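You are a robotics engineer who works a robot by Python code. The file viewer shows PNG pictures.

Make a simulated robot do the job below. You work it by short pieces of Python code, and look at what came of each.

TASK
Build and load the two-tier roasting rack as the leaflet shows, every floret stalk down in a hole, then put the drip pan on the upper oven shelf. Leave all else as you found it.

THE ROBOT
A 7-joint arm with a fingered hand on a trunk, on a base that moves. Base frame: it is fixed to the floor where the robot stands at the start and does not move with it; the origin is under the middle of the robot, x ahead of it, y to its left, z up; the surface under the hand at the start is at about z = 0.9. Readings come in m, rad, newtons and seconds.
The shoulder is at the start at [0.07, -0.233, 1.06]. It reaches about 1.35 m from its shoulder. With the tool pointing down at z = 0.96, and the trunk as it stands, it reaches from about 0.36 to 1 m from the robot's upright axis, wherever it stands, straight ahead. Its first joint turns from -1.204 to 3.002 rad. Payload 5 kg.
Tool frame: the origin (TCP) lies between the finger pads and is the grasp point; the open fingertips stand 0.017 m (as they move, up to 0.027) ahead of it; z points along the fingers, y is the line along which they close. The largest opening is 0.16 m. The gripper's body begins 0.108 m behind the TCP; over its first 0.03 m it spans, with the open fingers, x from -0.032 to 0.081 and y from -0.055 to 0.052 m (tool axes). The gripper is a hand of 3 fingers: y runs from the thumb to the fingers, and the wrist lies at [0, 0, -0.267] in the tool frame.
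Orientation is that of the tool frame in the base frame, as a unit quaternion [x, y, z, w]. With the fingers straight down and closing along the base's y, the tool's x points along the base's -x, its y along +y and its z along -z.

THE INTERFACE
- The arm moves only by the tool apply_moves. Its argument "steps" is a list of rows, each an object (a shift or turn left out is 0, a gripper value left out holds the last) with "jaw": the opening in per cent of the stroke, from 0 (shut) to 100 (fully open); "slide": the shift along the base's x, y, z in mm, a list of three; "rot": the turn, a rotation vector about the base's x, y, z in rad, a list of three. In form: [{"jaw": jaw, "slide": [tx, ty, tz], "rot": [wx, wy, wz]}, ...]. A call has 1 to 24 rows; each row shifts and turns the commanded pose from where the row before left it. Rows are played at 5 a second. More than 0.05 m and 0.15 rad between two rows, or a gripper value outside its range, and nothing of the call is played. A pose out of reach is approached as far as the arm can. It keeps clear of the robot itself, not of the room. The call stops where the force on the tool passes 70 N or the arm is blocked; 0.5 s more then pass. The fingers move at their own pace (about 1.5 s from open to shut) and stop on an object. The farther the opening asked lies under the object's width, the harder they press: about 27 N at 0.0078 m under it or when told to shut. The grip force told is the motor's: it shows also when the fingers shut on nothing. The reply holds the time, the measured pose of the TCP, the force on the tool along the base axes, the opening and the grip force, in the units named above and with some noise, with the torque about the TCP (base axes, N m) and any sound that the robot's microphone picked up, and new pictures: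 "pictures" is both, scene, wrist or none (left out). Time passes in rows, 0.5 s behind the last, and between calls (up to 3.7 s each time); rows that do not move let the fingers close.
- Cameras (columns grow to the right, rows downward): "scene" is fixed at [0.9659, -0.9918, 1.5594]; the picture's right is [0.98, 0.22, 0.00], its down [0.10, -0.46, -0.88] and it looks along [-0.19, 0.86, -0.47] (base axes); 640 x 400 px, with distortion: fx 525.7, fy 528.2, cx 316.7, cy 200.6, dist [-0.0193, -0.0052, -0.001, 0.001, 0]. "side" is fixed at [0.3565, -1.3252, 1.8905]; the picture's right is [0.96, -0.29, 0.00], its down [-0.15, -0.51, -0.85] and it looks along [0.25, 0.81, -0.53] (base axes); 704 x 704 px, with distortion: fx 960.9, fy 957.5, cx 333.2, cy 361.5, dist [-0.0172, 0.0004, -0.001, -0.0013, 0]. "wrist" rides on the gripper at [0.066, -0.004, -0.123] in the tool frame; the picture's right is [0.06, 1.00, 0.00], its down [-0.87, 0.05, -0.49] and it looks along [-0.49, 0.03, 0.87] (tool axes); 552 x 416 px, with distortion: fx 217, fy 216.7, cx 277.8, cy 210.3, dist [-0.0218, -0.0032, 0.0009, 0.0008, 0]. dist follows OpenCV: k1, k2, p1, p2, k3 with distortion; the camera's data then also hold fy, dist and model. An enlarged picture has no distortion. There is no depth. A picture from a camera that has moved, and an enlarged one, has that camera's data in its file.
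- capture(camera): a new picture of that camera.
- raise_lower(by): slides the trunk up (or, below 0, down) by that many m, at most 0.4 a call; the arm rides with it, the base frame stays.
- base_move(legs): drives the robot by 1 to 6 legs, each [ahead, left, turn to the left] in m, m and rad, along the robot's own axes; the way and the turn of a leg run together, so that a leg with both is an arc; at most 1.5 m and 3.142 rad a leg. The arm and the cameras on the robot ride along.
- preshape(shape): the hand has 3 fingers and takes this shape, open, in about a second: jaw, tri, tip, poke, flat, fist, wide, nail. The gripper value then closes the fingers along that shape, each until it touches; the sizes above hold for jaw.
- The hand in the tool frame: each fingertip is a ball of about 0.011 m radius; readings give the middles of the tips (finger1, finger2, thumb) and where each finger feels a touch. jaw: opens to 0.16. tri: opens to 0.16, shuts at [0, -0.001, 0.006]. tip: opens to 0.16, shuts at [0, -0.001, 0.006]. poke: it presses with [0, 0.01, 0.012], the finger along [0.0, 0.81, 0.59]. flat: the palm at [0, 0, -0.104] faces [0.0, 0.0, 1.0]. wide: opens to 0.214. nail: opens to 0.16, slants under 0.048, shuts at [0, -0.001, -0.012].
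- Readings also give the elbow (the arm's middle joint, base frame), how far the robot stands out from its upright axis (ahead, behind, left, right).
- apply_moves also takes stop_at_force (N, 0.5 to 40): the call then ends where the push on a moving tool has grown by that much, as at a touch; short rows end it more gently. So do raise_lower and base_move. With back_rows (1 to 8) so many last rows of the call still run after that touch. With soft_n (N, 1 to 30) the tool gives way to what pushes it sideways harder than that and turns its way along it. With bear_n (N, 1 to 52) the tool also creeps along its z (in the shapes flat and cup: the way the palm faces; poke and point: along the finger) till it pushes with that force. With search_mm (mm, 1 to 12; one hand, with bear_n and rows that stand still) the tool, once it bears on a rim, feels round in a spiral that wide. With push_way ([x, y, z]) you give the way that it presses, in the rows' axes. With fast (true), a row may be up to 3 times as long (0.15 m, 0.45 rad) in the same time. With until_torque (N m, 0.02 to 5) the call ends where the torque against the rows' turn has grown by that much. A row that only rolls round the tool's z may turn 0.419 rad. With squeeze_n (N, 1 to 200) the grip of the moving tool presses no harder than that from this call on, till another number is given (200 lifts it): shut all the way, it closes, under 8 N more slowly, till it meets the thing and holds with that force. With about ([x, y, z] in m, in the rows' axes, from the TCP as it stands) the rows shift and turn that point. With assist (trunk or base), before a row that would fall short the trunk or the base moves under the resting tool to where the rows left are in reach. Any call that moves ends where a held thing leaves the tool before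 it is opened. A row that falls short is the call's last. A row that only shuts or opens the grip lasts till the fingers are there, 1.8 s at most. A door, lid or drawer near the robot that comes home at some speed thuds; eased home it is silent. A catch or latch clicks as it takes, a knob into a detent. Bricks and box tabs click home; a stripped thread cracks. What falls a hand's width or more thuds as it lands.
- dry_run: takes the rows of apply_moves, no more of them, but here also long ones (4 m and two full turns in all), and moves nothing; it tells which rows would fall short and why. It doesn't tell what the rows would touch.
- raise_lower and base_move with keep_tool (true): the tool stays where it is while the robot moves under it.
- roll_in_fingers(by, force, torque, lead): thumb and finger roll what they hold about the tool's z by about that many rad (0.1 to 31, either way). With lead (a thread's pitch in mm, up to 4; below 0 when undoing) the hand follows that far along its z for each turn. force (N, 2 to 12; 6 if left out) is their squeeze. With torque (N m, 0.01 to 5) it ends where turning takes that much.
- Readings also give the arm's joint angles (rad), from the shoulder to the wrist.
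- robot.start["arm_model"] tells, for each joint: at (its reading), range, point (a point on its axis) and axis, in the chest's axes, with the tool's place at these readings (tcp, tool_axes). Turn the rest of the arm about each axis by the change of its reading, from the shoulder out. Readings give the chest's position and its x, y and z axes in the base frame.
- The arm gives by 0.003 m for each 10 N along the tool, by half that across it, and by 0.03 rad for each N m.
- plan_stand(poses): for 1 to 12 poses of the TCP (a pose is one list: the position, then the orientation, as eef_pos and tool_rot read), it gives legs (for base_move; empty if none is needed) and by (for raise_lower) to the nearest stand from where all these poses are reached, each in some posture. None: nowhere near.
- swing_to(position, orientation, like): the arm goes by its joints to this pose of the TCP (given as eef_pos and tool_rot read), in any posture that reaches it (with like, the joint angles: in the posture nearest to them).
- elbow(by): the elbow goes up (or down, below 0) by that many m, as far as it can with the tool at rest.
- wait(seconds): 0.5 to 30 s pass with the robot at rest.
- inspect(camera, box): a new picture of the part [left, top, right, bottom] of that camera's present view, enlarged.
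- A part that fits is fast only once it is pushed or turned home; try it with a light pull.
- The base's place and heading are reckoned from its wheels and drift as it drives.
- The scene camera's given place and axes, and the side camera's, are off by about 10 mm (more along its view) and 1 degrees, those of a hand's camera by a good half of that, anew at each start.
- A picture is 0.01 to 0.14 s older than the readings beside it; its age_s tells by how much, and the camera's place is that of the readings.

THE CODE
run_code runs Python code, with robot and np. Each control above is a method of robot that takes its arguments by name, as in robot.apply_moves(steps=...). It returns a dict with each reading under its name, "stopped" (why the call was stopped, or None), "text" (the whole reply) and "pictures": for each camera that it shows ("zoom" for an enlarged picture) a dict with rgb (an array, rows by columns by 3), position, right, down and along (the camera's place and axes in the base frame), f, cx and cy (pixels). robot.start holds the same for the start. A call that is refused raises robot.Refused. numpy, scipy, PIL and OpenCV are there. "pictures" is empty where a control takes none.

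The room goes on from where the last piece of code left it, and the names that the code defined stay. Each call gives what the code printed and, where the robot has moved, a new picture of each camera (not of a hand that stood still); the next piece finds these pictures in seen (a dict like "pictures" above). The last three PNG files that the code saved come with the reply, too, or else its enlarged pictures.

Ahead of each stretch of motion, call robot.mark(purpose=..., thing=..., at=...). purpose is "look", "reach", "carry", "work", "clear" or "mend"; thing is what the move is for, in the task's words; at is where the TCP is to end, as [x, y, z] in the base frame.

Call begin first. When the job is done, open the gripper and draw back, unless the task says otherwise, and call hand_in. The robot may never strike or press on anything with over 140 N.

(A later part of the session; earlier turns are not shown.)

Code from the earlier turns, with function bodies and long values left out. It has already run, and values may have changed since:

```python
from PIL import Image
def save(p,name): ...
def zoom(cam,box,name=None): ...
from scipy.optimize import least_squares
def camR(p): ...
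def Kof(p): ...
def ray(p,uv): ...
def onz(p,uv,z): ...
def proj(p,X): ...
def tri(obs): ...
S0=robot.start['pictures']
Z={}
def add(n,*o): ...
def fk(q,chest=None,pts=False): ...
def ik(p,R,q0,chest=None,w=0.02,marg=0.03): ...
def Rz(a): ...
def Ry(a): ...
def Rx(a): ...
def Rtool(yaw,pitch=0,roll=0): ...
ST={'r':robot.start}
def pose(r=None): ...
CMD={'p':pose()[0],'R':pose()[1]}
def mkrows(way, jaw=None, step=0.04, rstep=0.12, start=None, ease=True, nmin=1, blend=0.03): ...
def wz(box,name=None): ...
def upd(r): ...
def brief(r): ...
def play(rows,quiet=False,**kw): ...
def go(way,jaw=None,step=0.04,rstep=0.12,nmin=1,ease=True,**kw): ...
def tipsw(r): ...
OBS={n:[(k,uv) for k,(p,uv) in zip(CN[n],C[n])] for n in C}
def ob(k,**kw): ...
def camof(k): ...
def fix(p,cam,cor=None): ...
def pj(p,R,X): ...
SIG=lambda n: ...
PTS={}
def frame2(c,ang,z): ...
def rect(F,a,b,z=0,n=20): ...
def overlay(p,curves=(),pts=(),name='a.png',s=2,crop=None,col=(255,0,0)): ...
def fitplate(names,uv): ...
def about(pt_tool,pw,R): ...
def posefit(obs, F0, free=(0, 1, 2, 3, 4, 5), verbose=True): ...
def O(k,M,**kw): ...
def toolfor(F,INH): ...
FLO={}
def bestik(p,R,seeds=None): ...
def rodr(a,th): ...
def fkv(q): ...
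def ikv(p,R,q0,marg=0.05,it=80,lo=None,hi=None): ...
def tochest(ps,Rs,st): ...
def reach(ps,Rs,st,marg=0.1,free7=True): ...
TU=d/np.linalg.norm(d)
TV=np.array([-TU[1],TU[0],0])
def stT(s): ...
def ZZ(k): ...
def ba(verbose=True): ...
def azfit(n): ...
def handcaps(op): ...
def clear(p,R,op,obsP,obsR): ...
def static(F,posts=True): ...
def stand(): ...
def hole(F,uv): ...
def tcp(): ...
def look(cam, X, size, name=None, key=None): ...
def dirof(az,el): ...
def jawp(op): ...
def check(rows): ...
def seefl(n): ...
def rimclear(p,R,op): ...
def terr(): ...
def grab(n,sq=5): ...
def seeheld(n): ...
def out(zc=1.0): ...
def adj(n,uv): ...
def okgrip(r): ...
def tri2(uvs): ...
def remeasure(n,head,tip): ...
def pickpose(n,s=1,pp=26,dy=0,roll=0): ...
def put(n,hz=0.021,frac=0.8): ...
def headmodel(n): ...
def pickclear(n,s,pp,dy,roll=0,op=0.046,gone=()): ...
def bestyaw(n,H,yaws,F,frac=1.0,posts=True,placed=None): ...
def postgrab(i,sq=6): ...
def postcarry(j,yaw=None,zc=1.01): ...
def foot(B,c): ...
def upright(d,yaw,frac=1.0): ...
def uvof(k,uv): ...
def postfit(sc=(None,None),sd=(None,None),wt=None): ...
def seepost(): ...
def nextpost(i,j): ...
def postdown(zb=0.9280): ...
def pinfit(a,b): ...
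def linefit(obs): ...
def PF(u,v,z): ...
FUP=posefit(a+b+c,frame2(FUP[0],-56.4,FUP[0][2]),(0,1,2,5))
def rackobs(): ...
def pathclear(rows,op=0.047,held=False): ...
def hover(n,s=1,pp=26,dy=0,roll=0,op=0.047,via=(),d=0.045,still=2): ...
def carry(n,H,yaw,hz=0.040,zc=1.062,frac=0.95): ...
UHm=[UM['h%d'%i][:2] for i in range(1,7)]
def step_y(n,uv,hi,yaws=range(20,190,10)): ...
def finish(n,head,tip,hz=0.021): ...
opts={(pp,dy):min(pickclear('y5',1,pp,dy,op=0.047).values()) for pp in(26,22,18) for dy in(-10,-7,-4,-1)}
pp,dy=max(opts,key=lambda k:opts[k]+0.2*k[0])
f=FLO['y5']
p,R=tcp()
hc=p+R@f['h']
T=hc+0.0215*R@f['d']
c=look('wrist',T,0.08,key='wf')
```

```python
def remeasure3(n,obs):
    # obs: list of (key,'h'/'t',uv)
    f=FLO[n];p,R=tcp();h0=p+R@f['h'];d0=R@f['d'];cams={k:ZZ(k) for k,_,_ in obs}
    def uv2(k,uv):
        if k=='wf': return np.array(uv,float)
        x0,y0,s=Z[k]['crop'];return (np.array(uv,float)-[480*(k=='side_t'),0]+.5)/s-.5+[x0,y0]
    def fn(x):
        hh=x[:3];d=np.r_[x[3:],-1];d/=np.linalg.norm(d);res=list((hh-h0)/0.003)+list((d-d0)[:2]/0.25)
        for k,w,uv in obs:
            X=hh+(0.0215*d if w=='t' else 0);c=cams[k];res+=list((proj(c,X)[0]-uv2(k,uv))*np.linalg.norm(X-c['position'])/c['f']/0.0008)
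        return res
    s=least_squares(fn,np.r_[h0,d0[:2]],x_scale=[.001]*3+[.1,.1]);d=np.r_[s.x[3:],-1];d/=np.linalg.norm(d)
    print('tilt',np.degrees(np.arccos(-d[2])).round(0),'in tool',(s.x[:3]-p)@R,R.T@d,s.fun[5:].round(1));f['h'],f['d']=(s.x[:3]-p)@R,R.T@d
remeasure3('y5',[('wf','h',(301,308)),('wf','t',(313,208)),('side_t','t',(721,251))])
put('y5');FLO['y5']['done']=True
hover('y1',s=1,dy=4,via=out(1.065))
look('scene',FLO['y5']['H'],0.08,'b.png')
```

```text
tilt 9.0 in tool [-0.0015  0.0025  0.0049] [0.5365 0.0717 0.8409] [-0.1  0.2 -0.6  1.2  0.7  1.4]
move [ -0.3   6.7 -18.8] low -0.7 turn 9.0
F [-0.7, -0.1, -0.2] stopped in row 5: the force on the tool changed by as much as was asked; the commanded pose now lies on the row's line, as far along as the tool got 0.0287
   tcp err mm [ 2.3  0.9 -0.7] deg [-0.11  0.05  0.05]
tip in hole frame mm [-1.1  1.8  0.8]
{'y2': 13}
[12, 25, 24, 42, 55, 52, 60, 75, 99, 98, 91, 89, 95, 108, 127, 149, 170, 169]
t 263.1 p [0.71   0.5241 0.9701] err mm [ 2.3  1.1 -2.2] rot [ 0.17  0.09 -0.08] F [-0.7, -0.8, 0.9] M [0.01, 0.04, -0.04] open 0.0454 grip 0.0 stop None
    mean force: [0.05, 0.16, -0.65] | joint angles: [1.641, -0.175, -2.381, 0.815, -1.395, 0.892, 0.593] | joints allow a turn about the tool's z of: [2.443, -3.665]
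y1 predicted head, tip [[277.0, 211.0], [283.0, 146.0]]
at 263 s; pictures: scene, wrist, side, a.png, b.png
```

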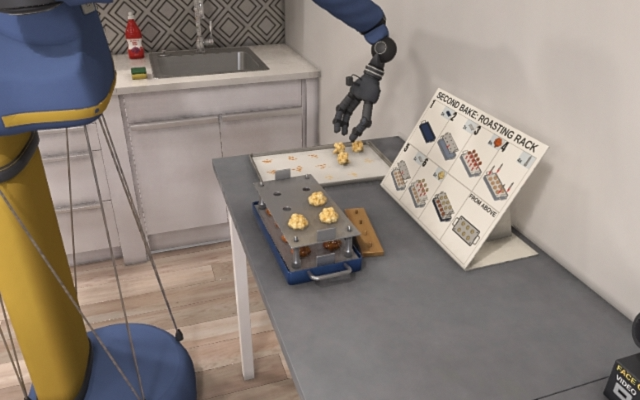

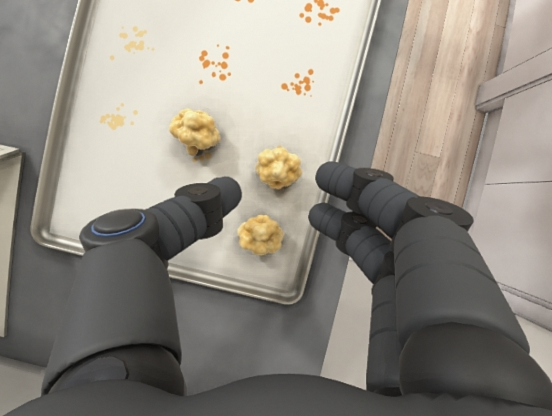

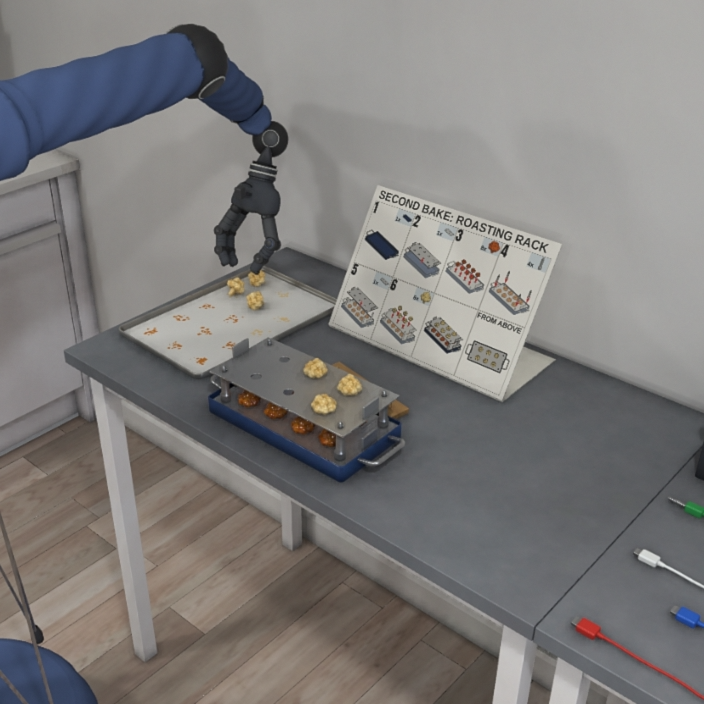

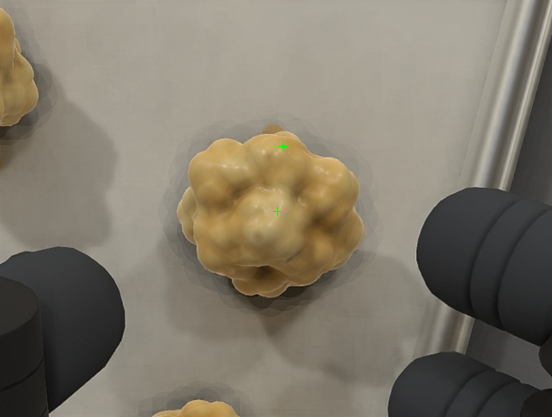

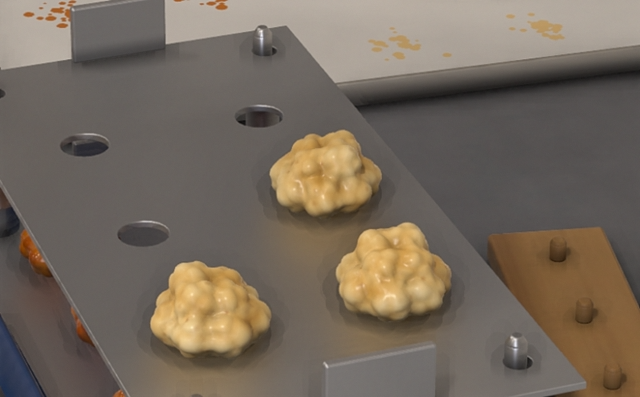

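```python
def grab(n,sq=5):
    f=FLO[n];p,R=pickpose(n,f['s'],f['pp'],f['dy'],f['roll']);e=tcp()[0]-CMD['p']
    r=go([(p-0.7*e,R)],step=0.018,quiet=True);print('F',r['wrist_force'],r['stopped'],'off',np.round((tcp()[0]-p)*1000,1))
    r=play([{'jaw':10}],squeeze_n=sq)
    p,R=tcp();f['d']=R.T@dirof(f['az'],38);f['h']=(f['c']-p)@R;f['h'][:2]=f['h'][:2]*0.3+[0,0.0005];print('in hand',f['h'],f['d'])
    return r
Z['w11']=wz([140,90,320,270],'b.png');Z['w11']['stand']=1
step_y('y1',(272,213),2,range(40,130,10))
```

```text
adj [ 1.1 -0.5  0. ]
F [0.0, -0.1, -0.8] None off [-1.2  0.7  3.5]
t 266.1 p [0.6946 0.5112 0.9338] err mm [ 2.5  2.1 -0.6] rot [ 0.17  0.09 -0.08] F [-0.1, 0.5, 0.1] M [0.02, 0.0, -0.03] open 0.0257 grip 5.3 stop None
    mean force: [-0.09, 0.28, 0.36] | touch: [[0.0109, 0.0155, 0.0064], [-0.0081, 0.0174, 0.0098], [0.0007, -0.0148, 0.008]] | joint angles: [1.616, -0.133, -2.349, 0.899, -1.325, 0.82, 0.681] | joints allow a turn about the tool's z of: [2.443, -3.84]
in hand [-0.0007  0.0006  0.0111] [0.4391 0.0522 0.8969]
at 266 s; pictures: scene, wrist, side, b.png
```

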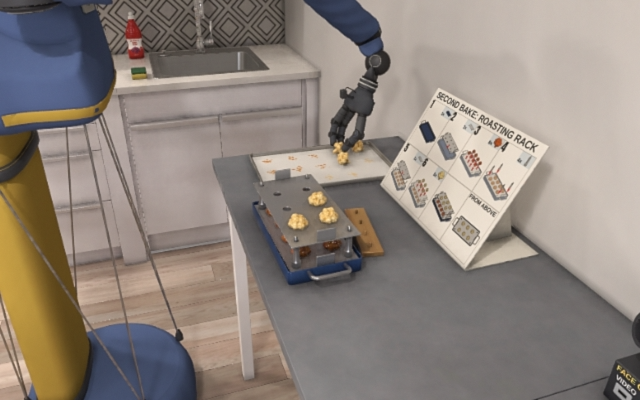

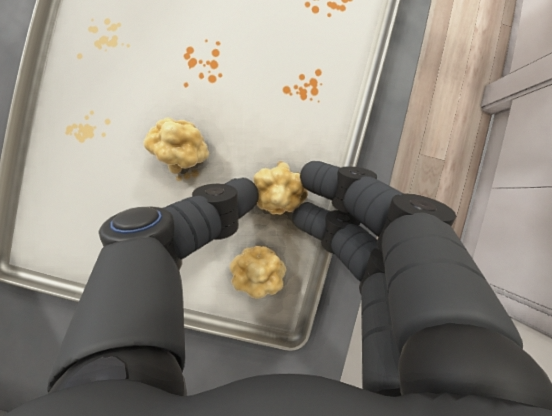

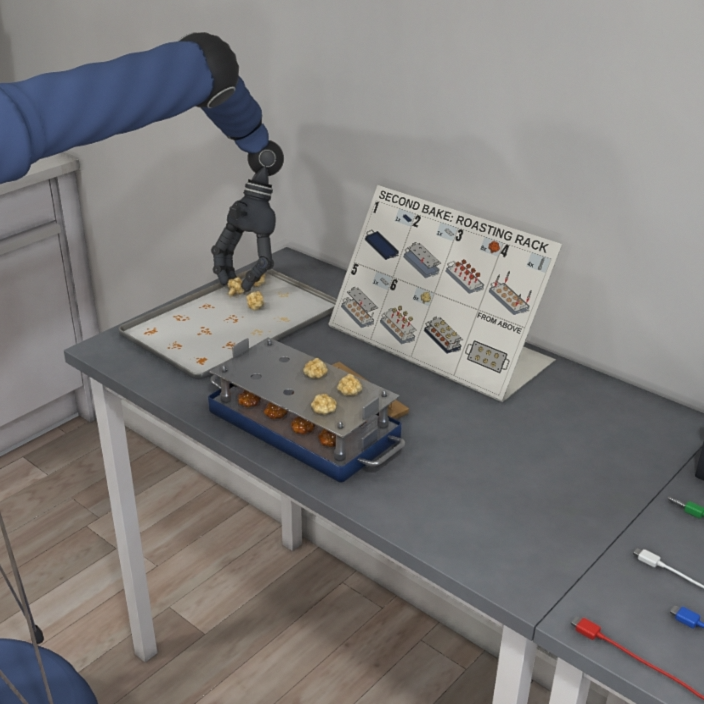

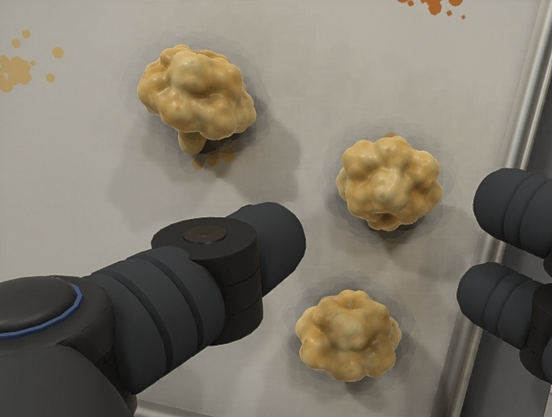

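```python
def okgrip(r): return r['opening']>0.024 and len(r.get('touch',[]))>=2
H=hole(FUP,UHm[2]);carry('y1',H,bestyaw('y1',H,list(range(40,130,10)),FUP,0.95,False))
ob('w11',y2t=(190,143),y2=(197,93),y4=(349,336));OBS['y2t']=[('sc_f2',(345,226)),('w11',(190,143))]
PTS['y2']=np.r_[tri([(ZZ(k),uv) for k,uv in OBS['y2']])[0][:2],0.9242];print(azfit('y2'))
```

```text
{40: 13, 50: 13, 60: 14, 70: 18, 80: 23, 90: 23, 100: 19, 110: 15, 120: 12}
[175, 170, 168, 163, 166, 172, 150, 118, 86, 56, 36, 22, 28, 34, 33, 26, 14]
t 270.1 p [ 0.672  -0.0244  1.0412] err mm [ 4.1  0.1 -0.2] rot [-0.11  0.6  -0.11] F [-1.0, -0.3, -0.2] M [-0.06, -0.02, -0.01] open 0.0257 grip 4.7 stop None
    touch: [[0.0108, 0.0158, 0.006], [-0.0078, 0.0168, 0.0097], [0.0011, -0.0151, 0.0083]] | joint angles: [2.079, 1.419, -2.353, 2.416, -1.011, -0.463, 0.611] | joints allow a turn about the tool's z of: [2.269, -3.491]
   tcp err mm [ 4.3  0.4 -0.4] deg [ 0.08  0.64 -0.12]
scene predicted head, tip, hole [[252.0, 147.0], [251.0, 248.0], [232.0, 335.0]]
side predicted head, tip, hole [[726.0, 179.0], [726.0, 243.0], [715.0, 302.0]]
(np.float64(18.0), np.float64(0.0021373848822032666))
at 270 s; pictures: scene, wrist, side, a.png
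```

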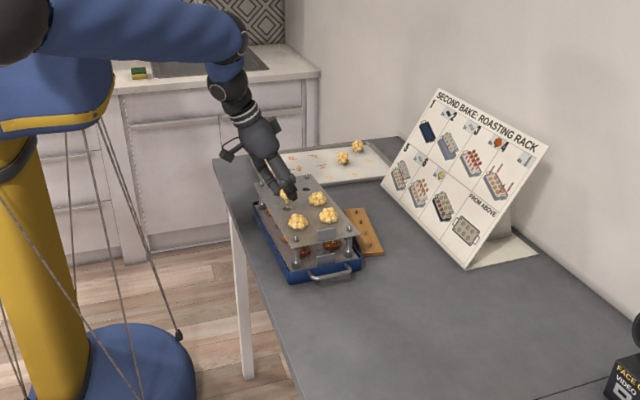

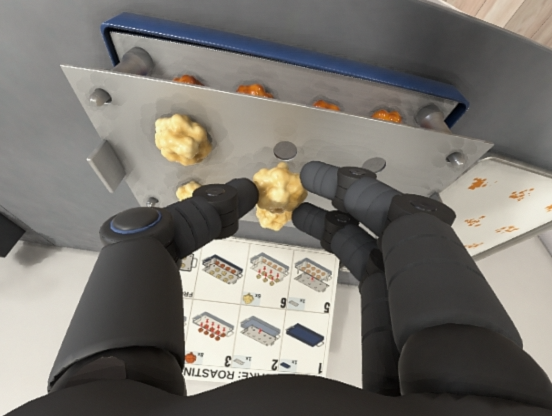

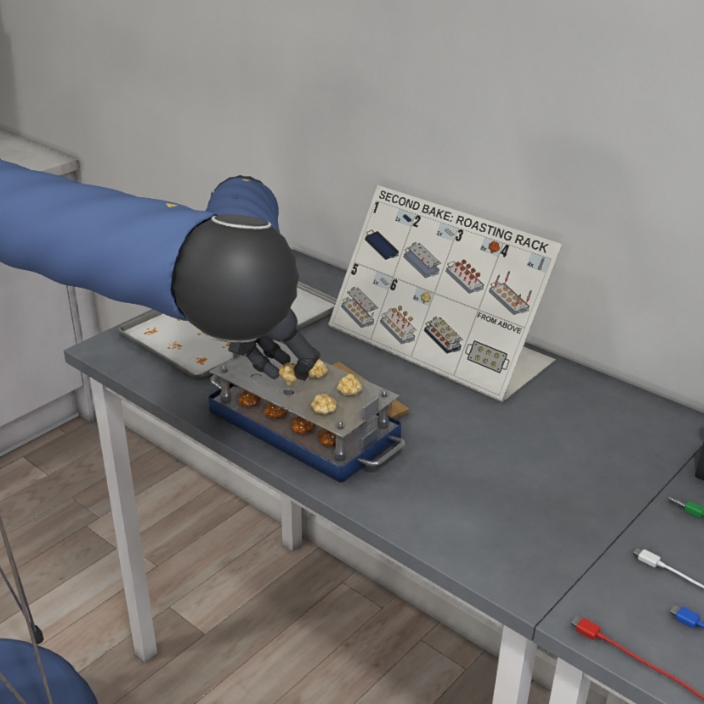

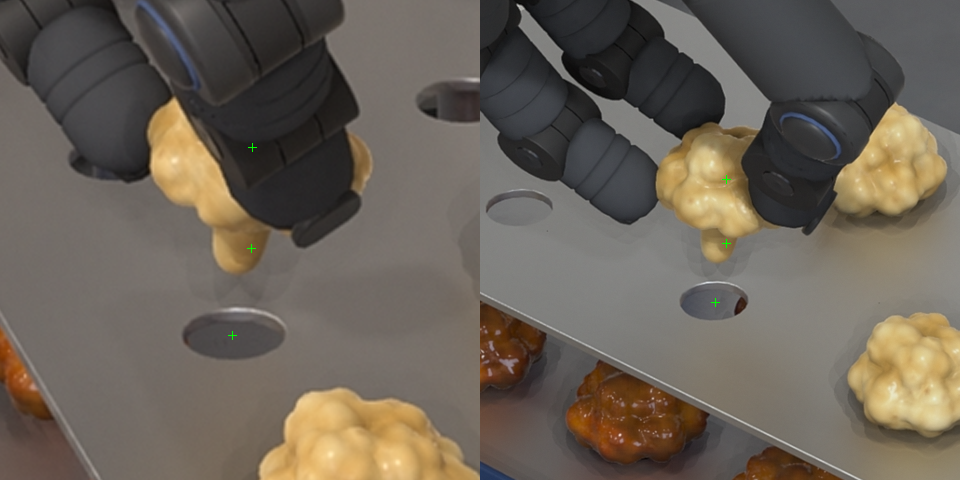

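```python
finish('y1',((258,152),(727,180)),((237,251),(717,247)))
FLO['y2']['c']=PTS['y2'].copy();FLO['y2']['az']=19
hover('y2',s=-1,dy=4,via=out(1.065))
look('scene',FLO['y1']['H'],0.08,'b.png')
```

```text
head [ 0.6768 -0.0188  1.0294] vs [ 0.6762 -0.0206  1.0312] tip [ 0.6729 -0.0208  1.0093] len 0.02062109139632981 [0.2 0.2 0.1 0.1]
fit head [ 0.6768 -0.0197  1.03  ] dir [-0.1842 -0.0297 -0.9824] tilt 11.0 in tool [-0.0012  0.0009  0.0126] [0.5499 0.1344 0.8244]
move [ -5.5  -1.7 -18.4] low 4.1 turn 11.0
F [-0.3, 0.4, -1.0] None 0.0241
   tcp err mm [2.  0.6 1.4] deg [ 0.23 -0.02 -0.08]
tip in hole frame mm [-2.   0.3  1.4]
{}
[20, 34, 40, 26, 25, 45, 59, 76, 93, 113, 142, 162, 150]
t 277.9 p [0.6987 0.4268 0.9711] err mm [ 3.9  2.6 -1.2] rot [0.1  0.19 0.  ] F [-0.3, 0.0, -0.1] M [0.0, -0.02, -0.01] open 0.0461 grip 0.2 stop None
    mean force: [-0.01, 0.2, -0.24] | joint angles: [1.662, 0.384, -1.995, 1.911, -1.168, -0.504, 1.557] | joints allow a turn about the tool's z of: [1.571, -4.712]
y2 predicted head, tip [[278.0, 211.0], [269.0, 222.0]]
at 278 s; pictures: scene, wrist, side, a.png, b.png
```

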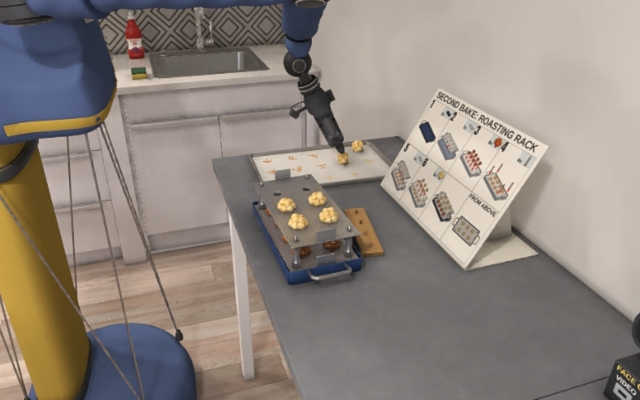

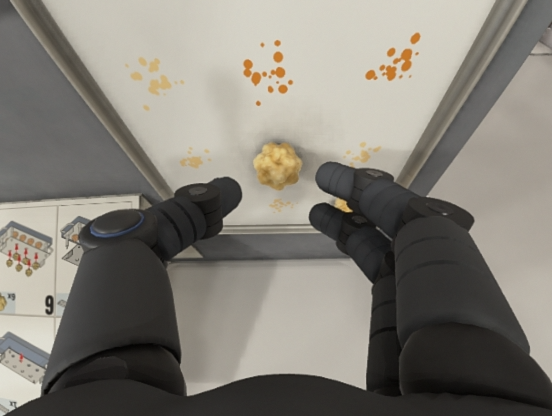

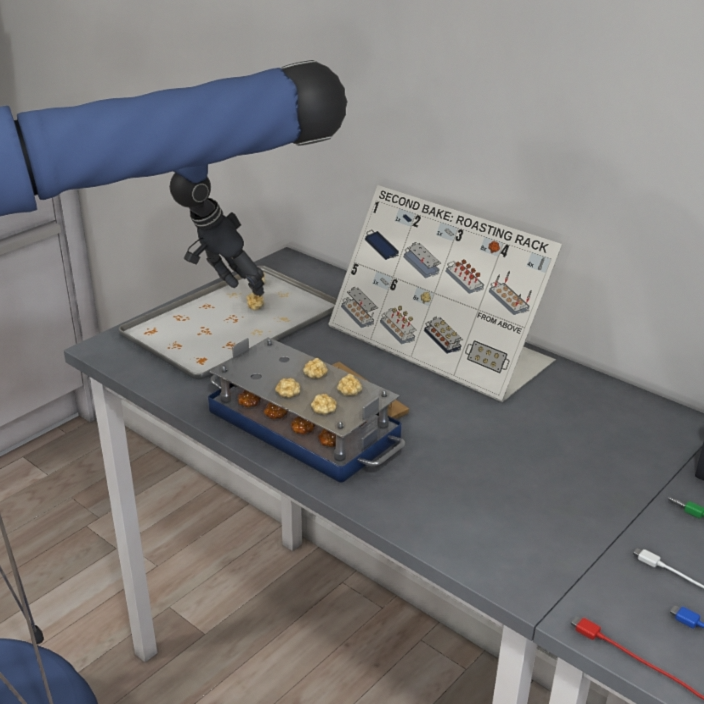

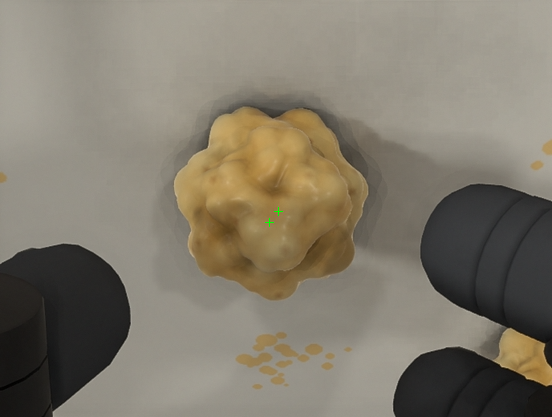

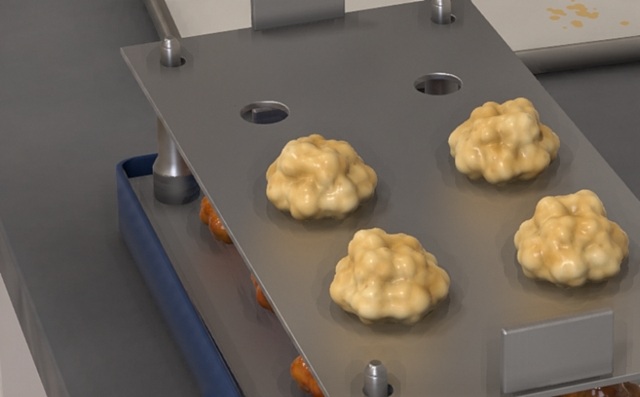

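```python
CMD['p']=CMD['p']+[0.003,0.0013,-0.0003]
def grab(n,sq=5):
    f=FLO[n];p,R=pickpose(n,f['s'],f['pp'],f['dy'],f['roll']);e=tcp()[0]-CMD['p']
    r=go([(p-0.3*e,R)],step=0.018,quiet=True);print('F',r['wrist_force'],r['stopped'],'off',np.round((tcp()[0]-p)*1000,1))
    r=play([{'jaw':10}],squeeze_n=sq)
    p,R=tcp();f['d']=R.T@dirof(f['az'],38);f['h']=(f['c']-p)@R;f['h'][:2]=f['h'][:2]*0.3+[0,0.0005];print('in hand',f['h'],f['d'])
    return r
step_y('y2',(272,207),1,range(20,130,10))
```

```text
adj [-0.4 -1.7  0. ]
F [0.7, -0.2, -0.5] None off [1.2 1.3 1.6]
t 280.2 p [0.713  0.4315 0.9323] err mm [0.5 1.1 0. ] rot [ 0.12  0.19 -0.11] F [-0.8, 0.0, 0.3] M [-0.01, 0.0, 0.01] open 0.0281 grip 3.9 stop None
    mean force: [0.11, 0.15, 0.45] | touch: [[0.0101, 0.0166, 0.008], [-0.009, 0.0194, 0.0076], [0.0013, -0.0166, 0.009]] | joint angles: [1.609, 0.382, -2.007, 1.847, -1.115, -0.534, 1.489] | joints allow a turn about the tool's z of: [1.571, -4.712]
in hand [0.0007 0.0008 0.009 ] [-0.4361 -0.0556  0.8982]
{20: 6, 30: 7, 40: 9, 50: 13, 60: 16, 70: 13, 80: 13, 90: 15, 100: 19, 110: 25, 120: 31}
[136, 141, 146, 148, 147, 116, 81, 52, 34, 26, 26, 12]
t 283.1 p [0.6936 0.0816 1.0413] err mm [ 0.2 -1.   1.9] rot [ 0.14  0.28 -0.14] F [-0.2, 0.1, -1.3] M [0.0, -0.03, -0.01] open 0.0275 grip 5.0 stop None
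    touch: [[0.0101, 0.0171, 0.0078], [-0.0095, 0.0183, 0.0079], [0.0011, -0.0167, 0.0087]] | joint angles: [1.965, 0.67, -2.327, 1.861, -1.326, 0.464, 0.607] | joints allow a turn about the tool's z of: [2.443, -3.665]
   tcp err mm [-0.8 -1.2  2.6] deg [ 0.28  0.31 -0.2 ]
scene predicted head, tip, hole [[237.0, 145.0], [239.0, 240.0], [245.0, 336.0]]
side predicted head, tip, hole [[717.0, 180.0], [720.0, 240.0], [724.0, 300.0]]
at 283 s; pictures: scene, wrist, side, a.png
```

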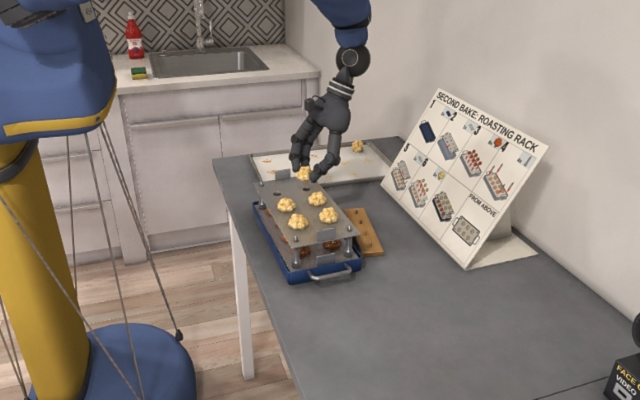

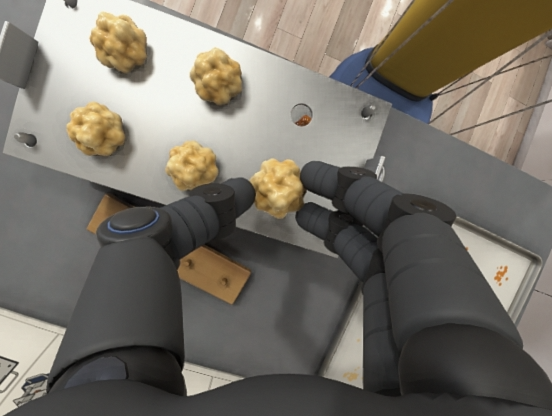

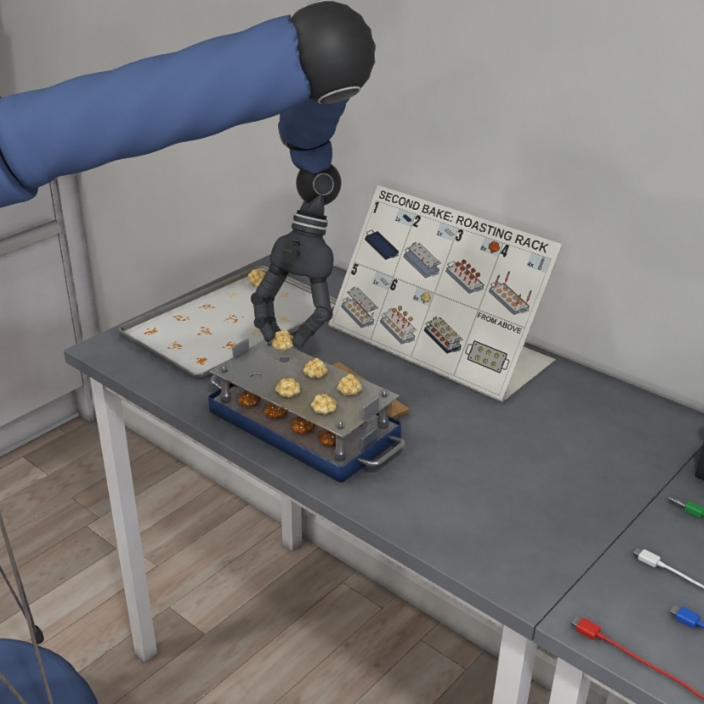

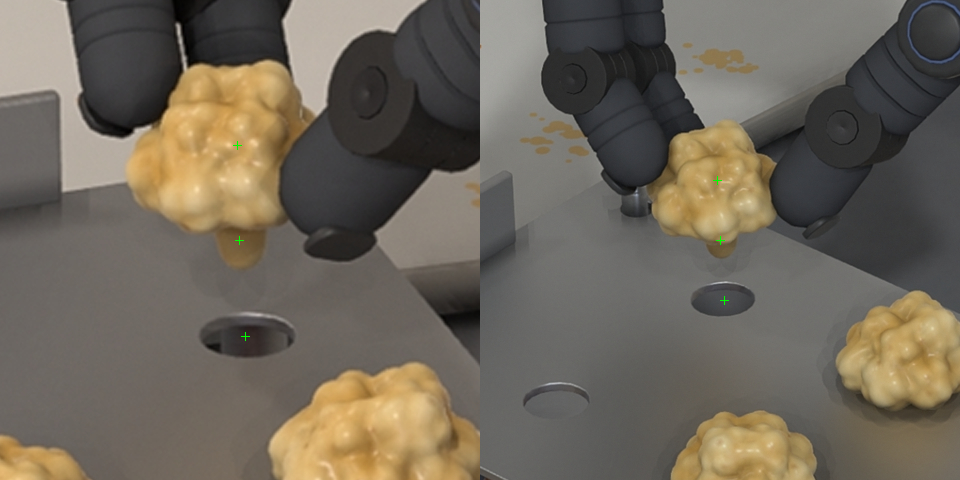

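```python
finish('y2',((229,150),(715,184)),((241,247),(721,244)))
FLO['y4']['c']=np.r_[tri([(ZZ(k),uv) for k,uv in OBS['y4']])[0][:2],0.9242]
hover('y4',s=-1,dy=0,via=out(1.065))
look('scene',FLO['y2']['H'],0.08,'b.png')
```

```text
head [0.6877 0.0773 1.0338] vs [0.6888 0.0789 1.0342] tip [0.6894 0.0794 1.0117] len 0.022262903563007256 [0.1 0.1 0.  0. ]
fit head [0.6877 0.0779 1.0335] dir [ 0.0792  0.0477 -0.9957] tilt 5.0 in tool [0.0018 0.0009 0.0103] [-0.4928 -0.0887  0.8656]
move [  1.1   1.4 -21. ] low 8.3 turn 5.0
F [-0.4, 0.4, -0.2] None 0.0275
   tcp err mm [-1.9  0.3  0.4] deg [ 0.12  0.28 -0.16]
tip in hole frame mm [-1.1  1.4 -2.7]
{}
[17, 36, 49, 65, 81, 107, 141, 145, 142, 144, 155, 167, 162]
t 289.5 p [0.7228 0.5233 0.973 ] err mm [-1.5 -0.1  0.7] rot [0.15 0.22 0.29] F [0.8, 0.4, -0.1] M [-0.04, -0.01, 0.0] open 0.0457 grip 0.1 stop None
    mean force: [-0.01, 0.26, -0.03] | joint angles: [1.745, 0.257, -2.115, 1.737, -0.922, -0.353, 1.283] | joints allow a turn about the tool's z of: [1.92, -4.538]
y4 predicted head, tip [[279.0, 212.0], [275.0, 223.0]]
at 290 s; pictures: scene, wrist, side, a.png, b.png
```

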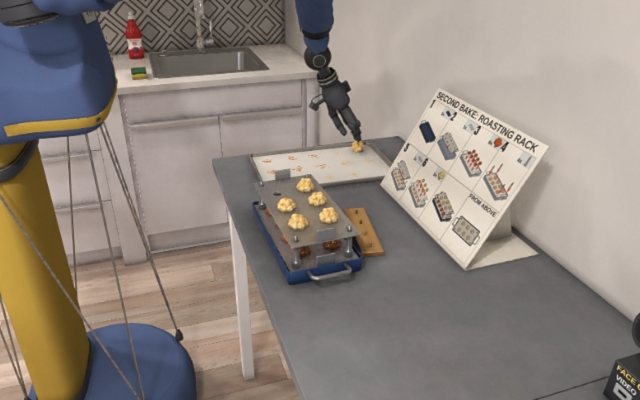

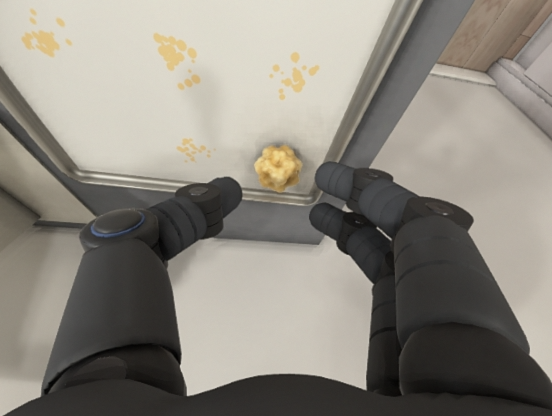

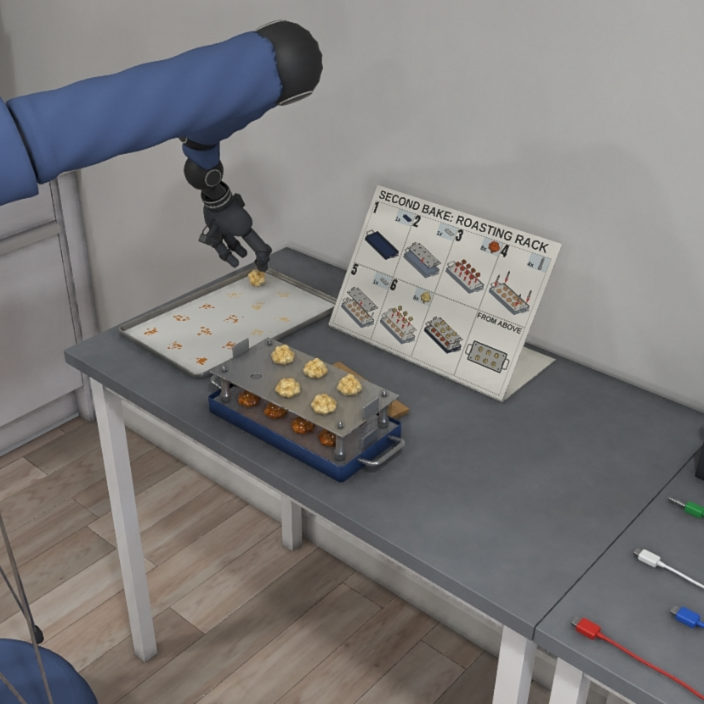

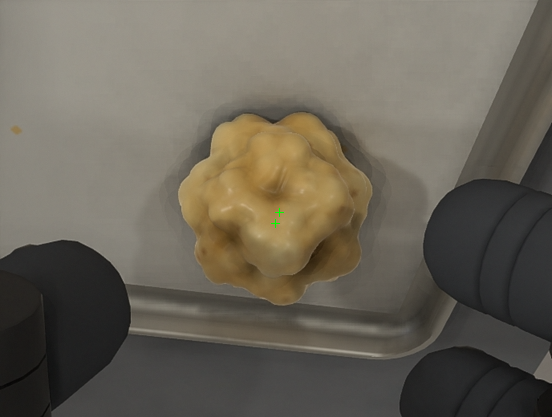

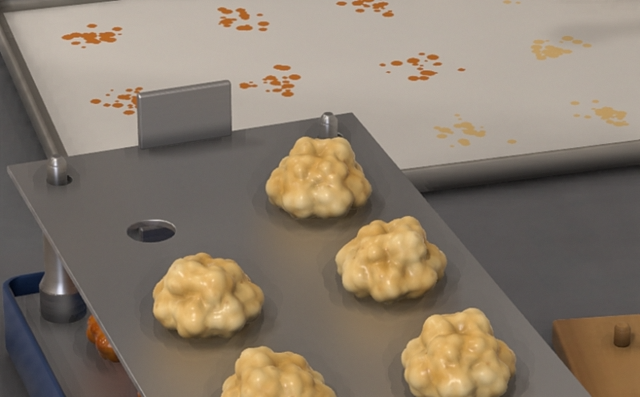

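```python
step_y('y4',(276,211),0,range(30,130,10))
```

```text
adj [ 0.1 -0.8  0. ]
F [0.9, 0.6, 0.1] None off [-0.3  0.7  0.3]
t 291.9 p [0.7406 0.5336 0.9328] err mm [-0.  -0.6  1.1] rot [0.15 0.22 0.29] F [0.5, 0.3, 0.2] M [0.0, 0.01, 0.01] open 0.0302 grip 3.1 stop None
    mean force: [0.21, -0.15, 0.06] | touch: [[0.0087, 0.018, 0.0068], [-0.0079, 0.0202, 0.0069], [0.0001, -0.0168, 0.0095]] | joint angles: [1.684, 0.237, -2.128, 1.655, -0.881, -0.363, 1.225] | joints allow a turn about the tool's z of: [2.094, -4.363]
in hand [0.0003 0.0007 0.0083] [-0.4376 -0.0081  0.8992]
{30: 9, 40: 11, 50: 11, 60: 14, 70: 12, 80: 10, 90: 11, 100: 9, 110: 7, 120: 7}
[165, 160, 155, 148, 145, 147, 153, 143, 107, 74, 47, 29, 12, 24, 25, 12]
t 295.7 p [0.6322 0.0429 1.0394] err mm [-0.4 -0.1  0.4] rot [ 0.41 -0.16 -0.02] F [0.1, -0.2, -0.3] M [-0.01, -0.01, -0.04] open 0.0271 grip 3.3 stop None
    touch: [[0.0089, 0.0165, 0.0081], [-0.0083, 0.0191, 0.0072], [-0.0009, -0.017, 0.009]] | joint angles: [1.988, 0.707, -2.335, 2.079, -1.344, 0.314, 0.616] | joints allow a turn about the tool's z of: [2.269, -3.491]
   tcp err mm [ 0.  -1.1 -1.1] deg [ 0.46 -0.13 -0.11]
scene predicted head, tip, hole [[236.0, 154.0], [242.0, 250.0], [246.0, 329.0]]
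side predicted head, tip, hole [[718.0, 185.0], [722.0, 245.0], [723.0, 296.0]]
at 296 s; pictures: scene, wrist, side, a.png
```

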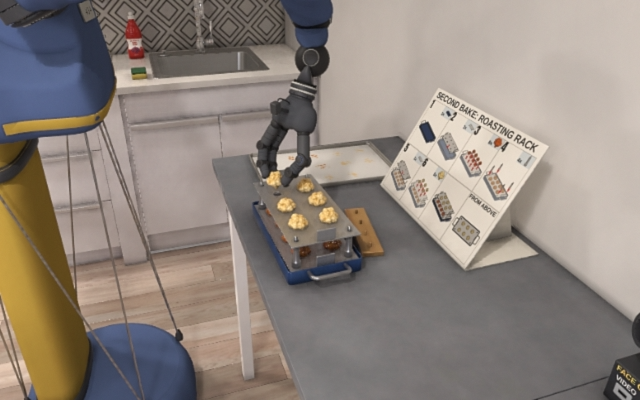

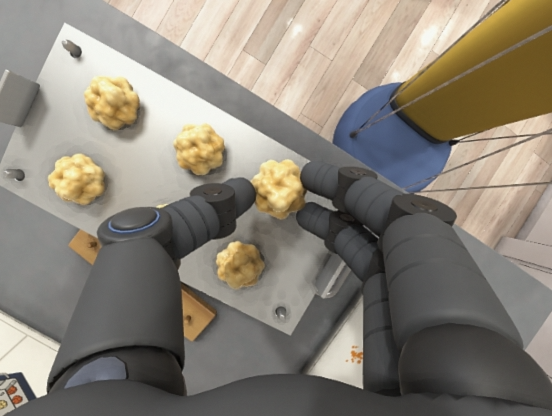

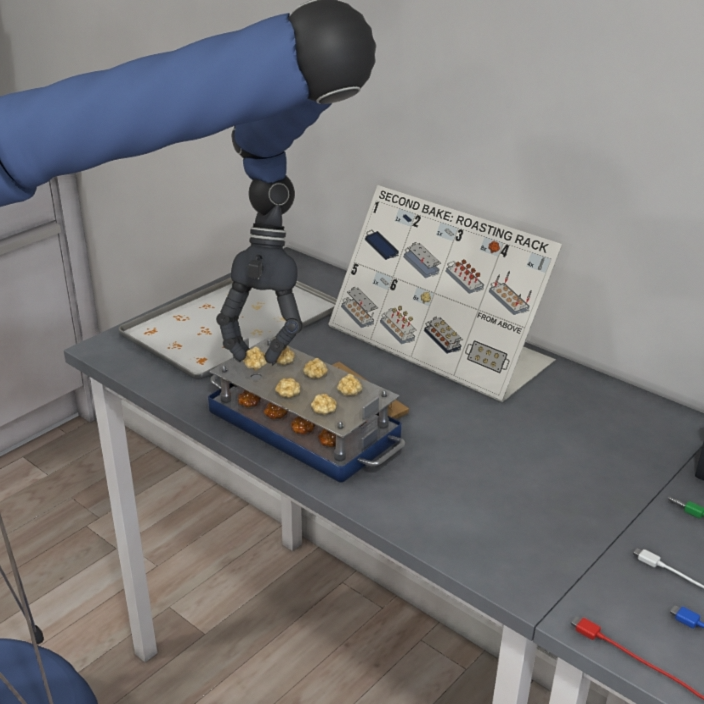

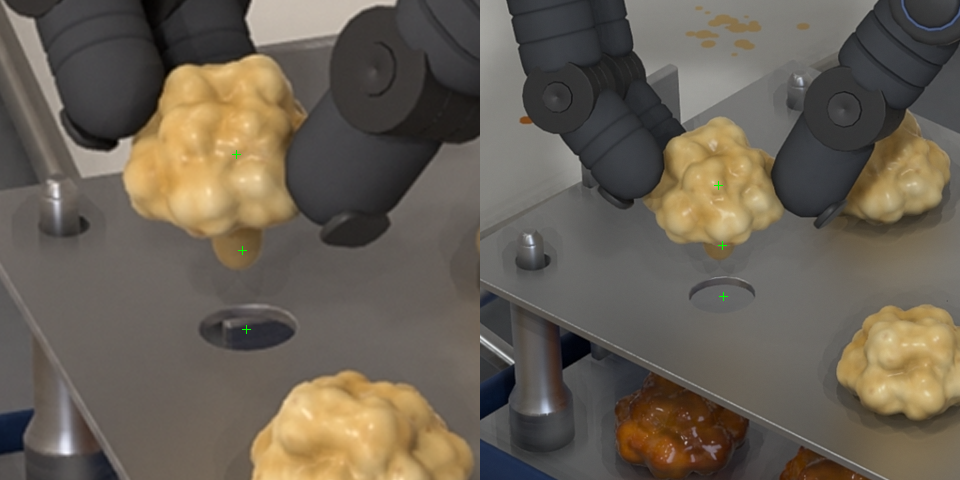

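```python
finish('y4',((224,149),(715,183)),((237,247),(719,246)))
r=go(out(1.10),step=0.035)
look('side',FUP[0]-[0,0,0.02],0.4,'a.png','side_done');look('scene',FUP[0]-[0,0,0.02],0.24,'b.png','sc_done')
sc=fix(S0['scene'],'scene');sd=fix(S0['side'],'side')
print('counter right corner',tri([(sc,(320,70)),(sd,(79,159))]))
for z in(0.9,0.92): print(z,onz(sc,(320,70),z),onz(sc,(118,87),z),onz(sc,(285,46),z))
o,v=ray(ZZ('wk1'),(370.7,279));print(o,v)
print('floor line',onz(sc,(150,250),0),onz(sc,(228,238),0))
print('island',[onz(ZZ('w4'),uv,0) for uv in[(75,213),(0,247),(0,80)]] ,[onz(fix(Z['wh1'],'wrist'),uv,0) for uv in[(100,183),(0,273),(62,62)]])
```

```text
head [0.6286 0.0361 1.0329] vs [0.63   0.0391 1.0304] tip [0.6295 0.039  1.01  ] len 0.023027519922205853 [0.2 0.2 0.2 0.2]
fit head [0.6286 0.0375 1.032 ] dir [ 0.0424  0.04   -0.9983] tilt 3.0 in tool [0.0029 0.0012 0.0078] [-0.4599 -0.0263  0.8876]
move [  1.3   2.2 -19.4] low 4.5 turn 3.0
F [0.8, -1.4, -0.9] None 0.0271
   tcp err mm [-0.6 -0.1 -0.7] deg [ 0.26  0.08 -0.1 ]
tip in hole frame mm [-0.7  0.9 -0.1]
t 300.0 p [0.6368 0.0524 1.1002] err mm [-0.3  1.9  0.2] rot [ 0.43 -0.02 -0.15] F [0.4, -0.2, 0.5] M [0.0, 0.05, -0.01] open 0.0403 grip 0.0 stop None
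    joint angles: [2.117, 0.675, -2.372, 2.094, -1.34, 0.426, 0.607] | joints allow a turn about the tool's z of: [2.269, -3.491]
counter right corner (array([0.4224, 1.4087, 0.9191]), [0.0015297258718945442, 0.0015297258718946704])
0.9 [0.4057 1.486  0.9   ] [-0.3893  0.9997  0.9   ] [0.0942 1.9525 0.9   ]
0.92 [0.4225 1.4111 0.92  ] [-0.3484  0.9395  0.92  ] [0.1204 1.8635 0.92  ]
[0.8289 0.2732 1.0592] [-0.9956  0.0614 -0.0706]
floor line [-0.4188  1.0703  0.    ] [-0.0596  1.2786  0.    ]
island [array([-0.0383, -1.24  ,  0.    ]), array([-0.4217, -1.8709,  0.    ]), array([-0.4537, -0.6492,  0.    ])] [array([-0.0489, -1.2152, -0.    ]), array([-0.6579, -2.8406,  0.    ]), array([-0.4564, -0.5614,  0.    ])]
at 300 s; pictures: scene, wrist, side, a.png, b.png
```

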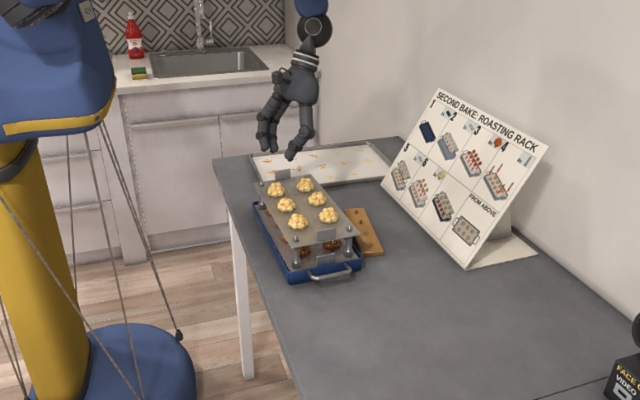

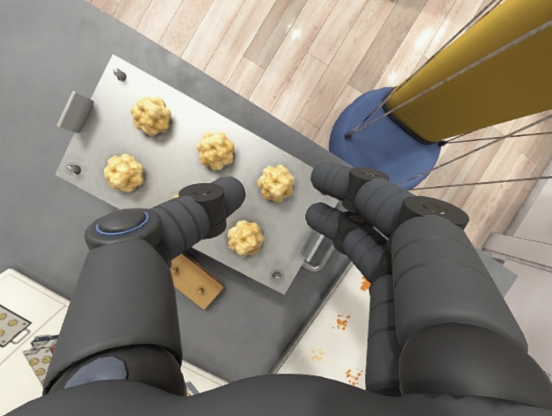

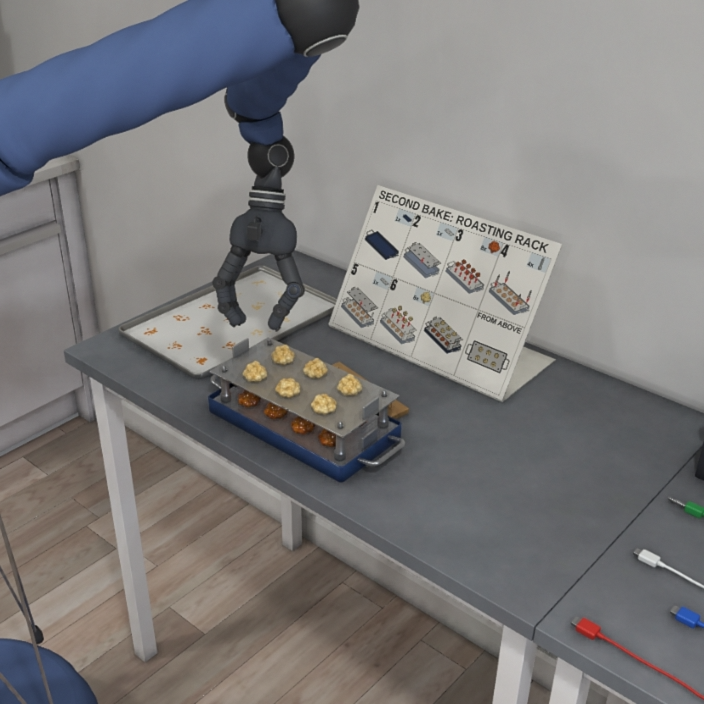

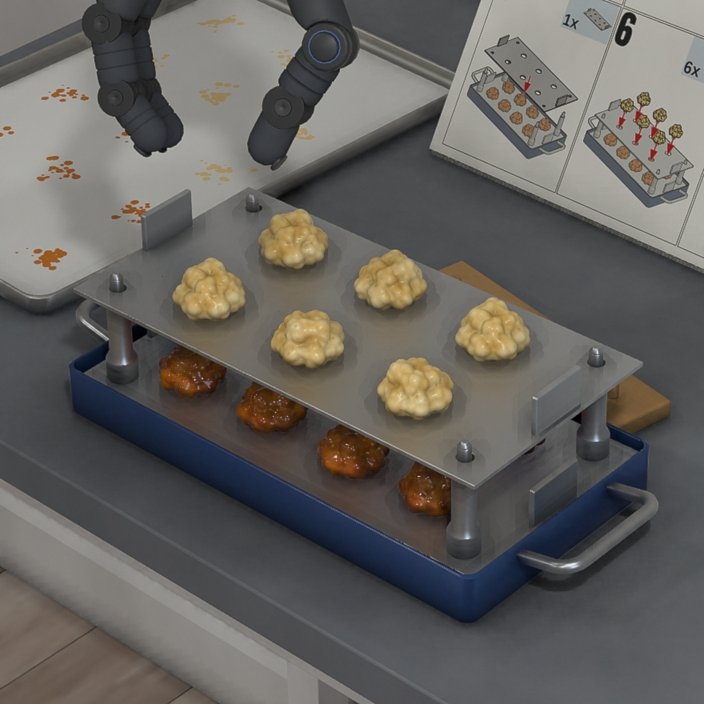

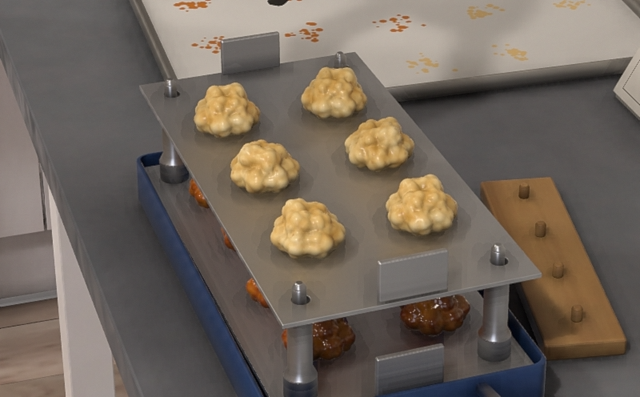

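```python
RU_=np.array([TU[0],TU[1],0]);RV_=np.array([TV[0],TV[1],0])
def W(u,v,z=0): return RU_*u+RV_*v+[0,0,z]
def UV(X): X=np.array(X);return np.array([X@RU_,X@RV_,X[2]])
def Rside(head,pitch,s=1):
    f=np.array([np.cos(np.radians(head)),np.sin(np.radians(head)),0]);up=np.array([0,0,1.]);p=np.radians(pitch)
    z=f*np.cos(p)-up*np.sin(p);y=s*(-f*np.sin(p)-up*np.cos(p));return np.array([np.cross(y,z),y,z]).T
def base(): x,y,h=ST['r']['robot x, y, heading'];return np.array([x,y,0]),np.degrees(h)
def inrobot(a,l,z): b,h=base();return b+Rz(h)@[a,l,z]
def sync(): CMD['p'],CMD['R']=tcp()
b,h=base()
way=[(CMD['p']+[-0.03,0,0.04],CMD['R']),(inrobot(0.66,-0.20,1.17),Rside(h-10,35))]
rows=mkrows(way,jaw=60,step=0.04,rstep=0.14);print(len(rows),pathclear(rows,0.1),robot.dry_run(steps=rows)['text'])
q,e=reach([way[-1][0]],[way[-1][1]],stand());print(q,e)
```

```text
13 [82, 109, 108, 105, 104, 104, 102, 100, 99, 99, 101, 105, 106] would fall short: row 11, 12, 13 (row 11: joint 3, 4 at its end (1 is at the shoulder); short by 0.005 m and 0.052 rad; the last pose is in reach with the trunk moved by 0.05 m; with assist the robot looks for a place from which the rows are in reach)
fingertips at the last pose, as now bent (base frame): [[0.658, 0.205, 1.141], [0.65, 0.234, 1.141], [0.688, 0.229, 1.194]]
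[[ 2.1335  0.2554 -2.4158  2.4133 -1.3661 -0.7876  0.8096]] [0.0631]
at 300 s; pictures: scene, wrist, side
```

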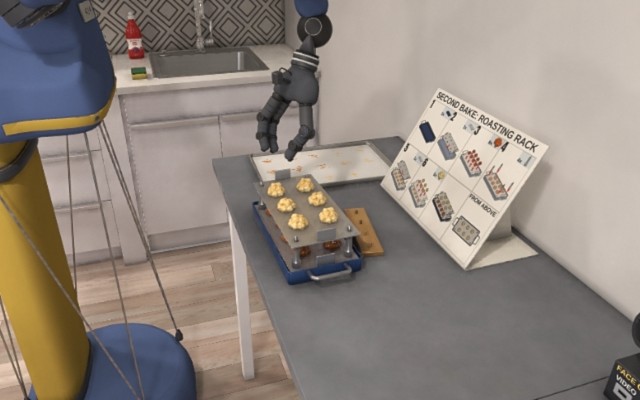

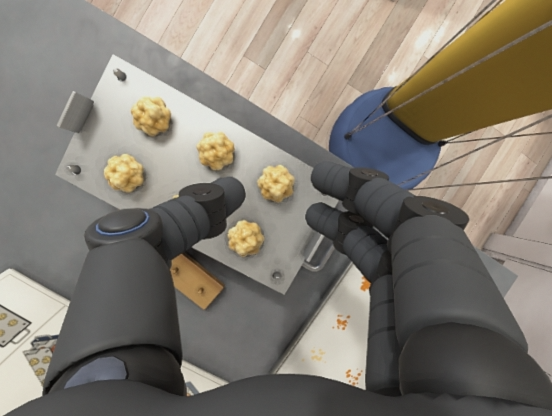

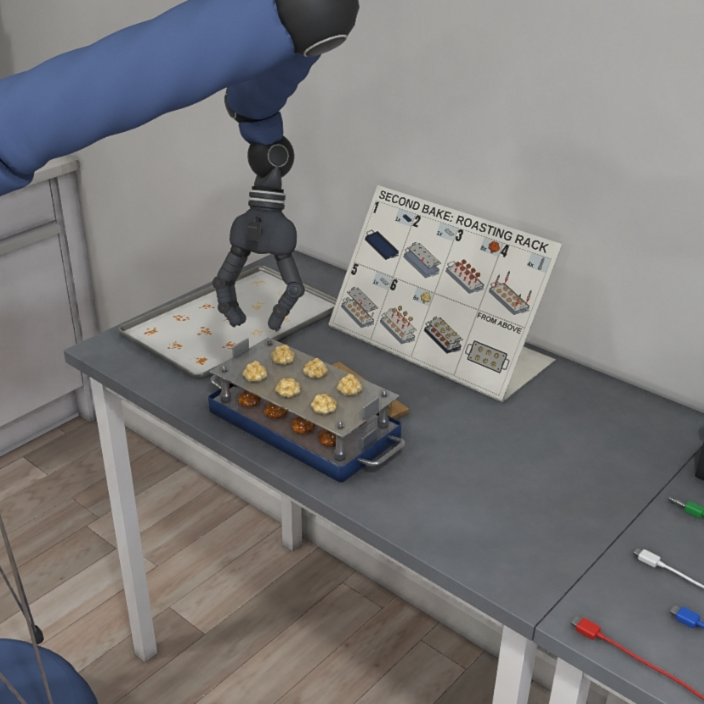

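```python
import inspect as _ins
r=robot.capture(camera='scene'); save(r['pictures']['scene']['rgb'],'scene.png') if False else None
print(r['text'][:1500])
print(ST['r'].keys())
```

```text
taken
dict_keys(['stopped', 'text', 'time_s', 'eef_pos', 'tool_rot', 'wrist_force', 'moment', 'opening', 'grip_force', 'shape', 'fingertips', 'joint angles', 'elbow', "joints allow a turn about the tool's z of", 'trunk travel left (down, up)', 'robot x, y, heading', 'stands out', 'chest position', 'chest axes', 'pictures'])
at 300 s; pictures: none, as the robot has not moved
```

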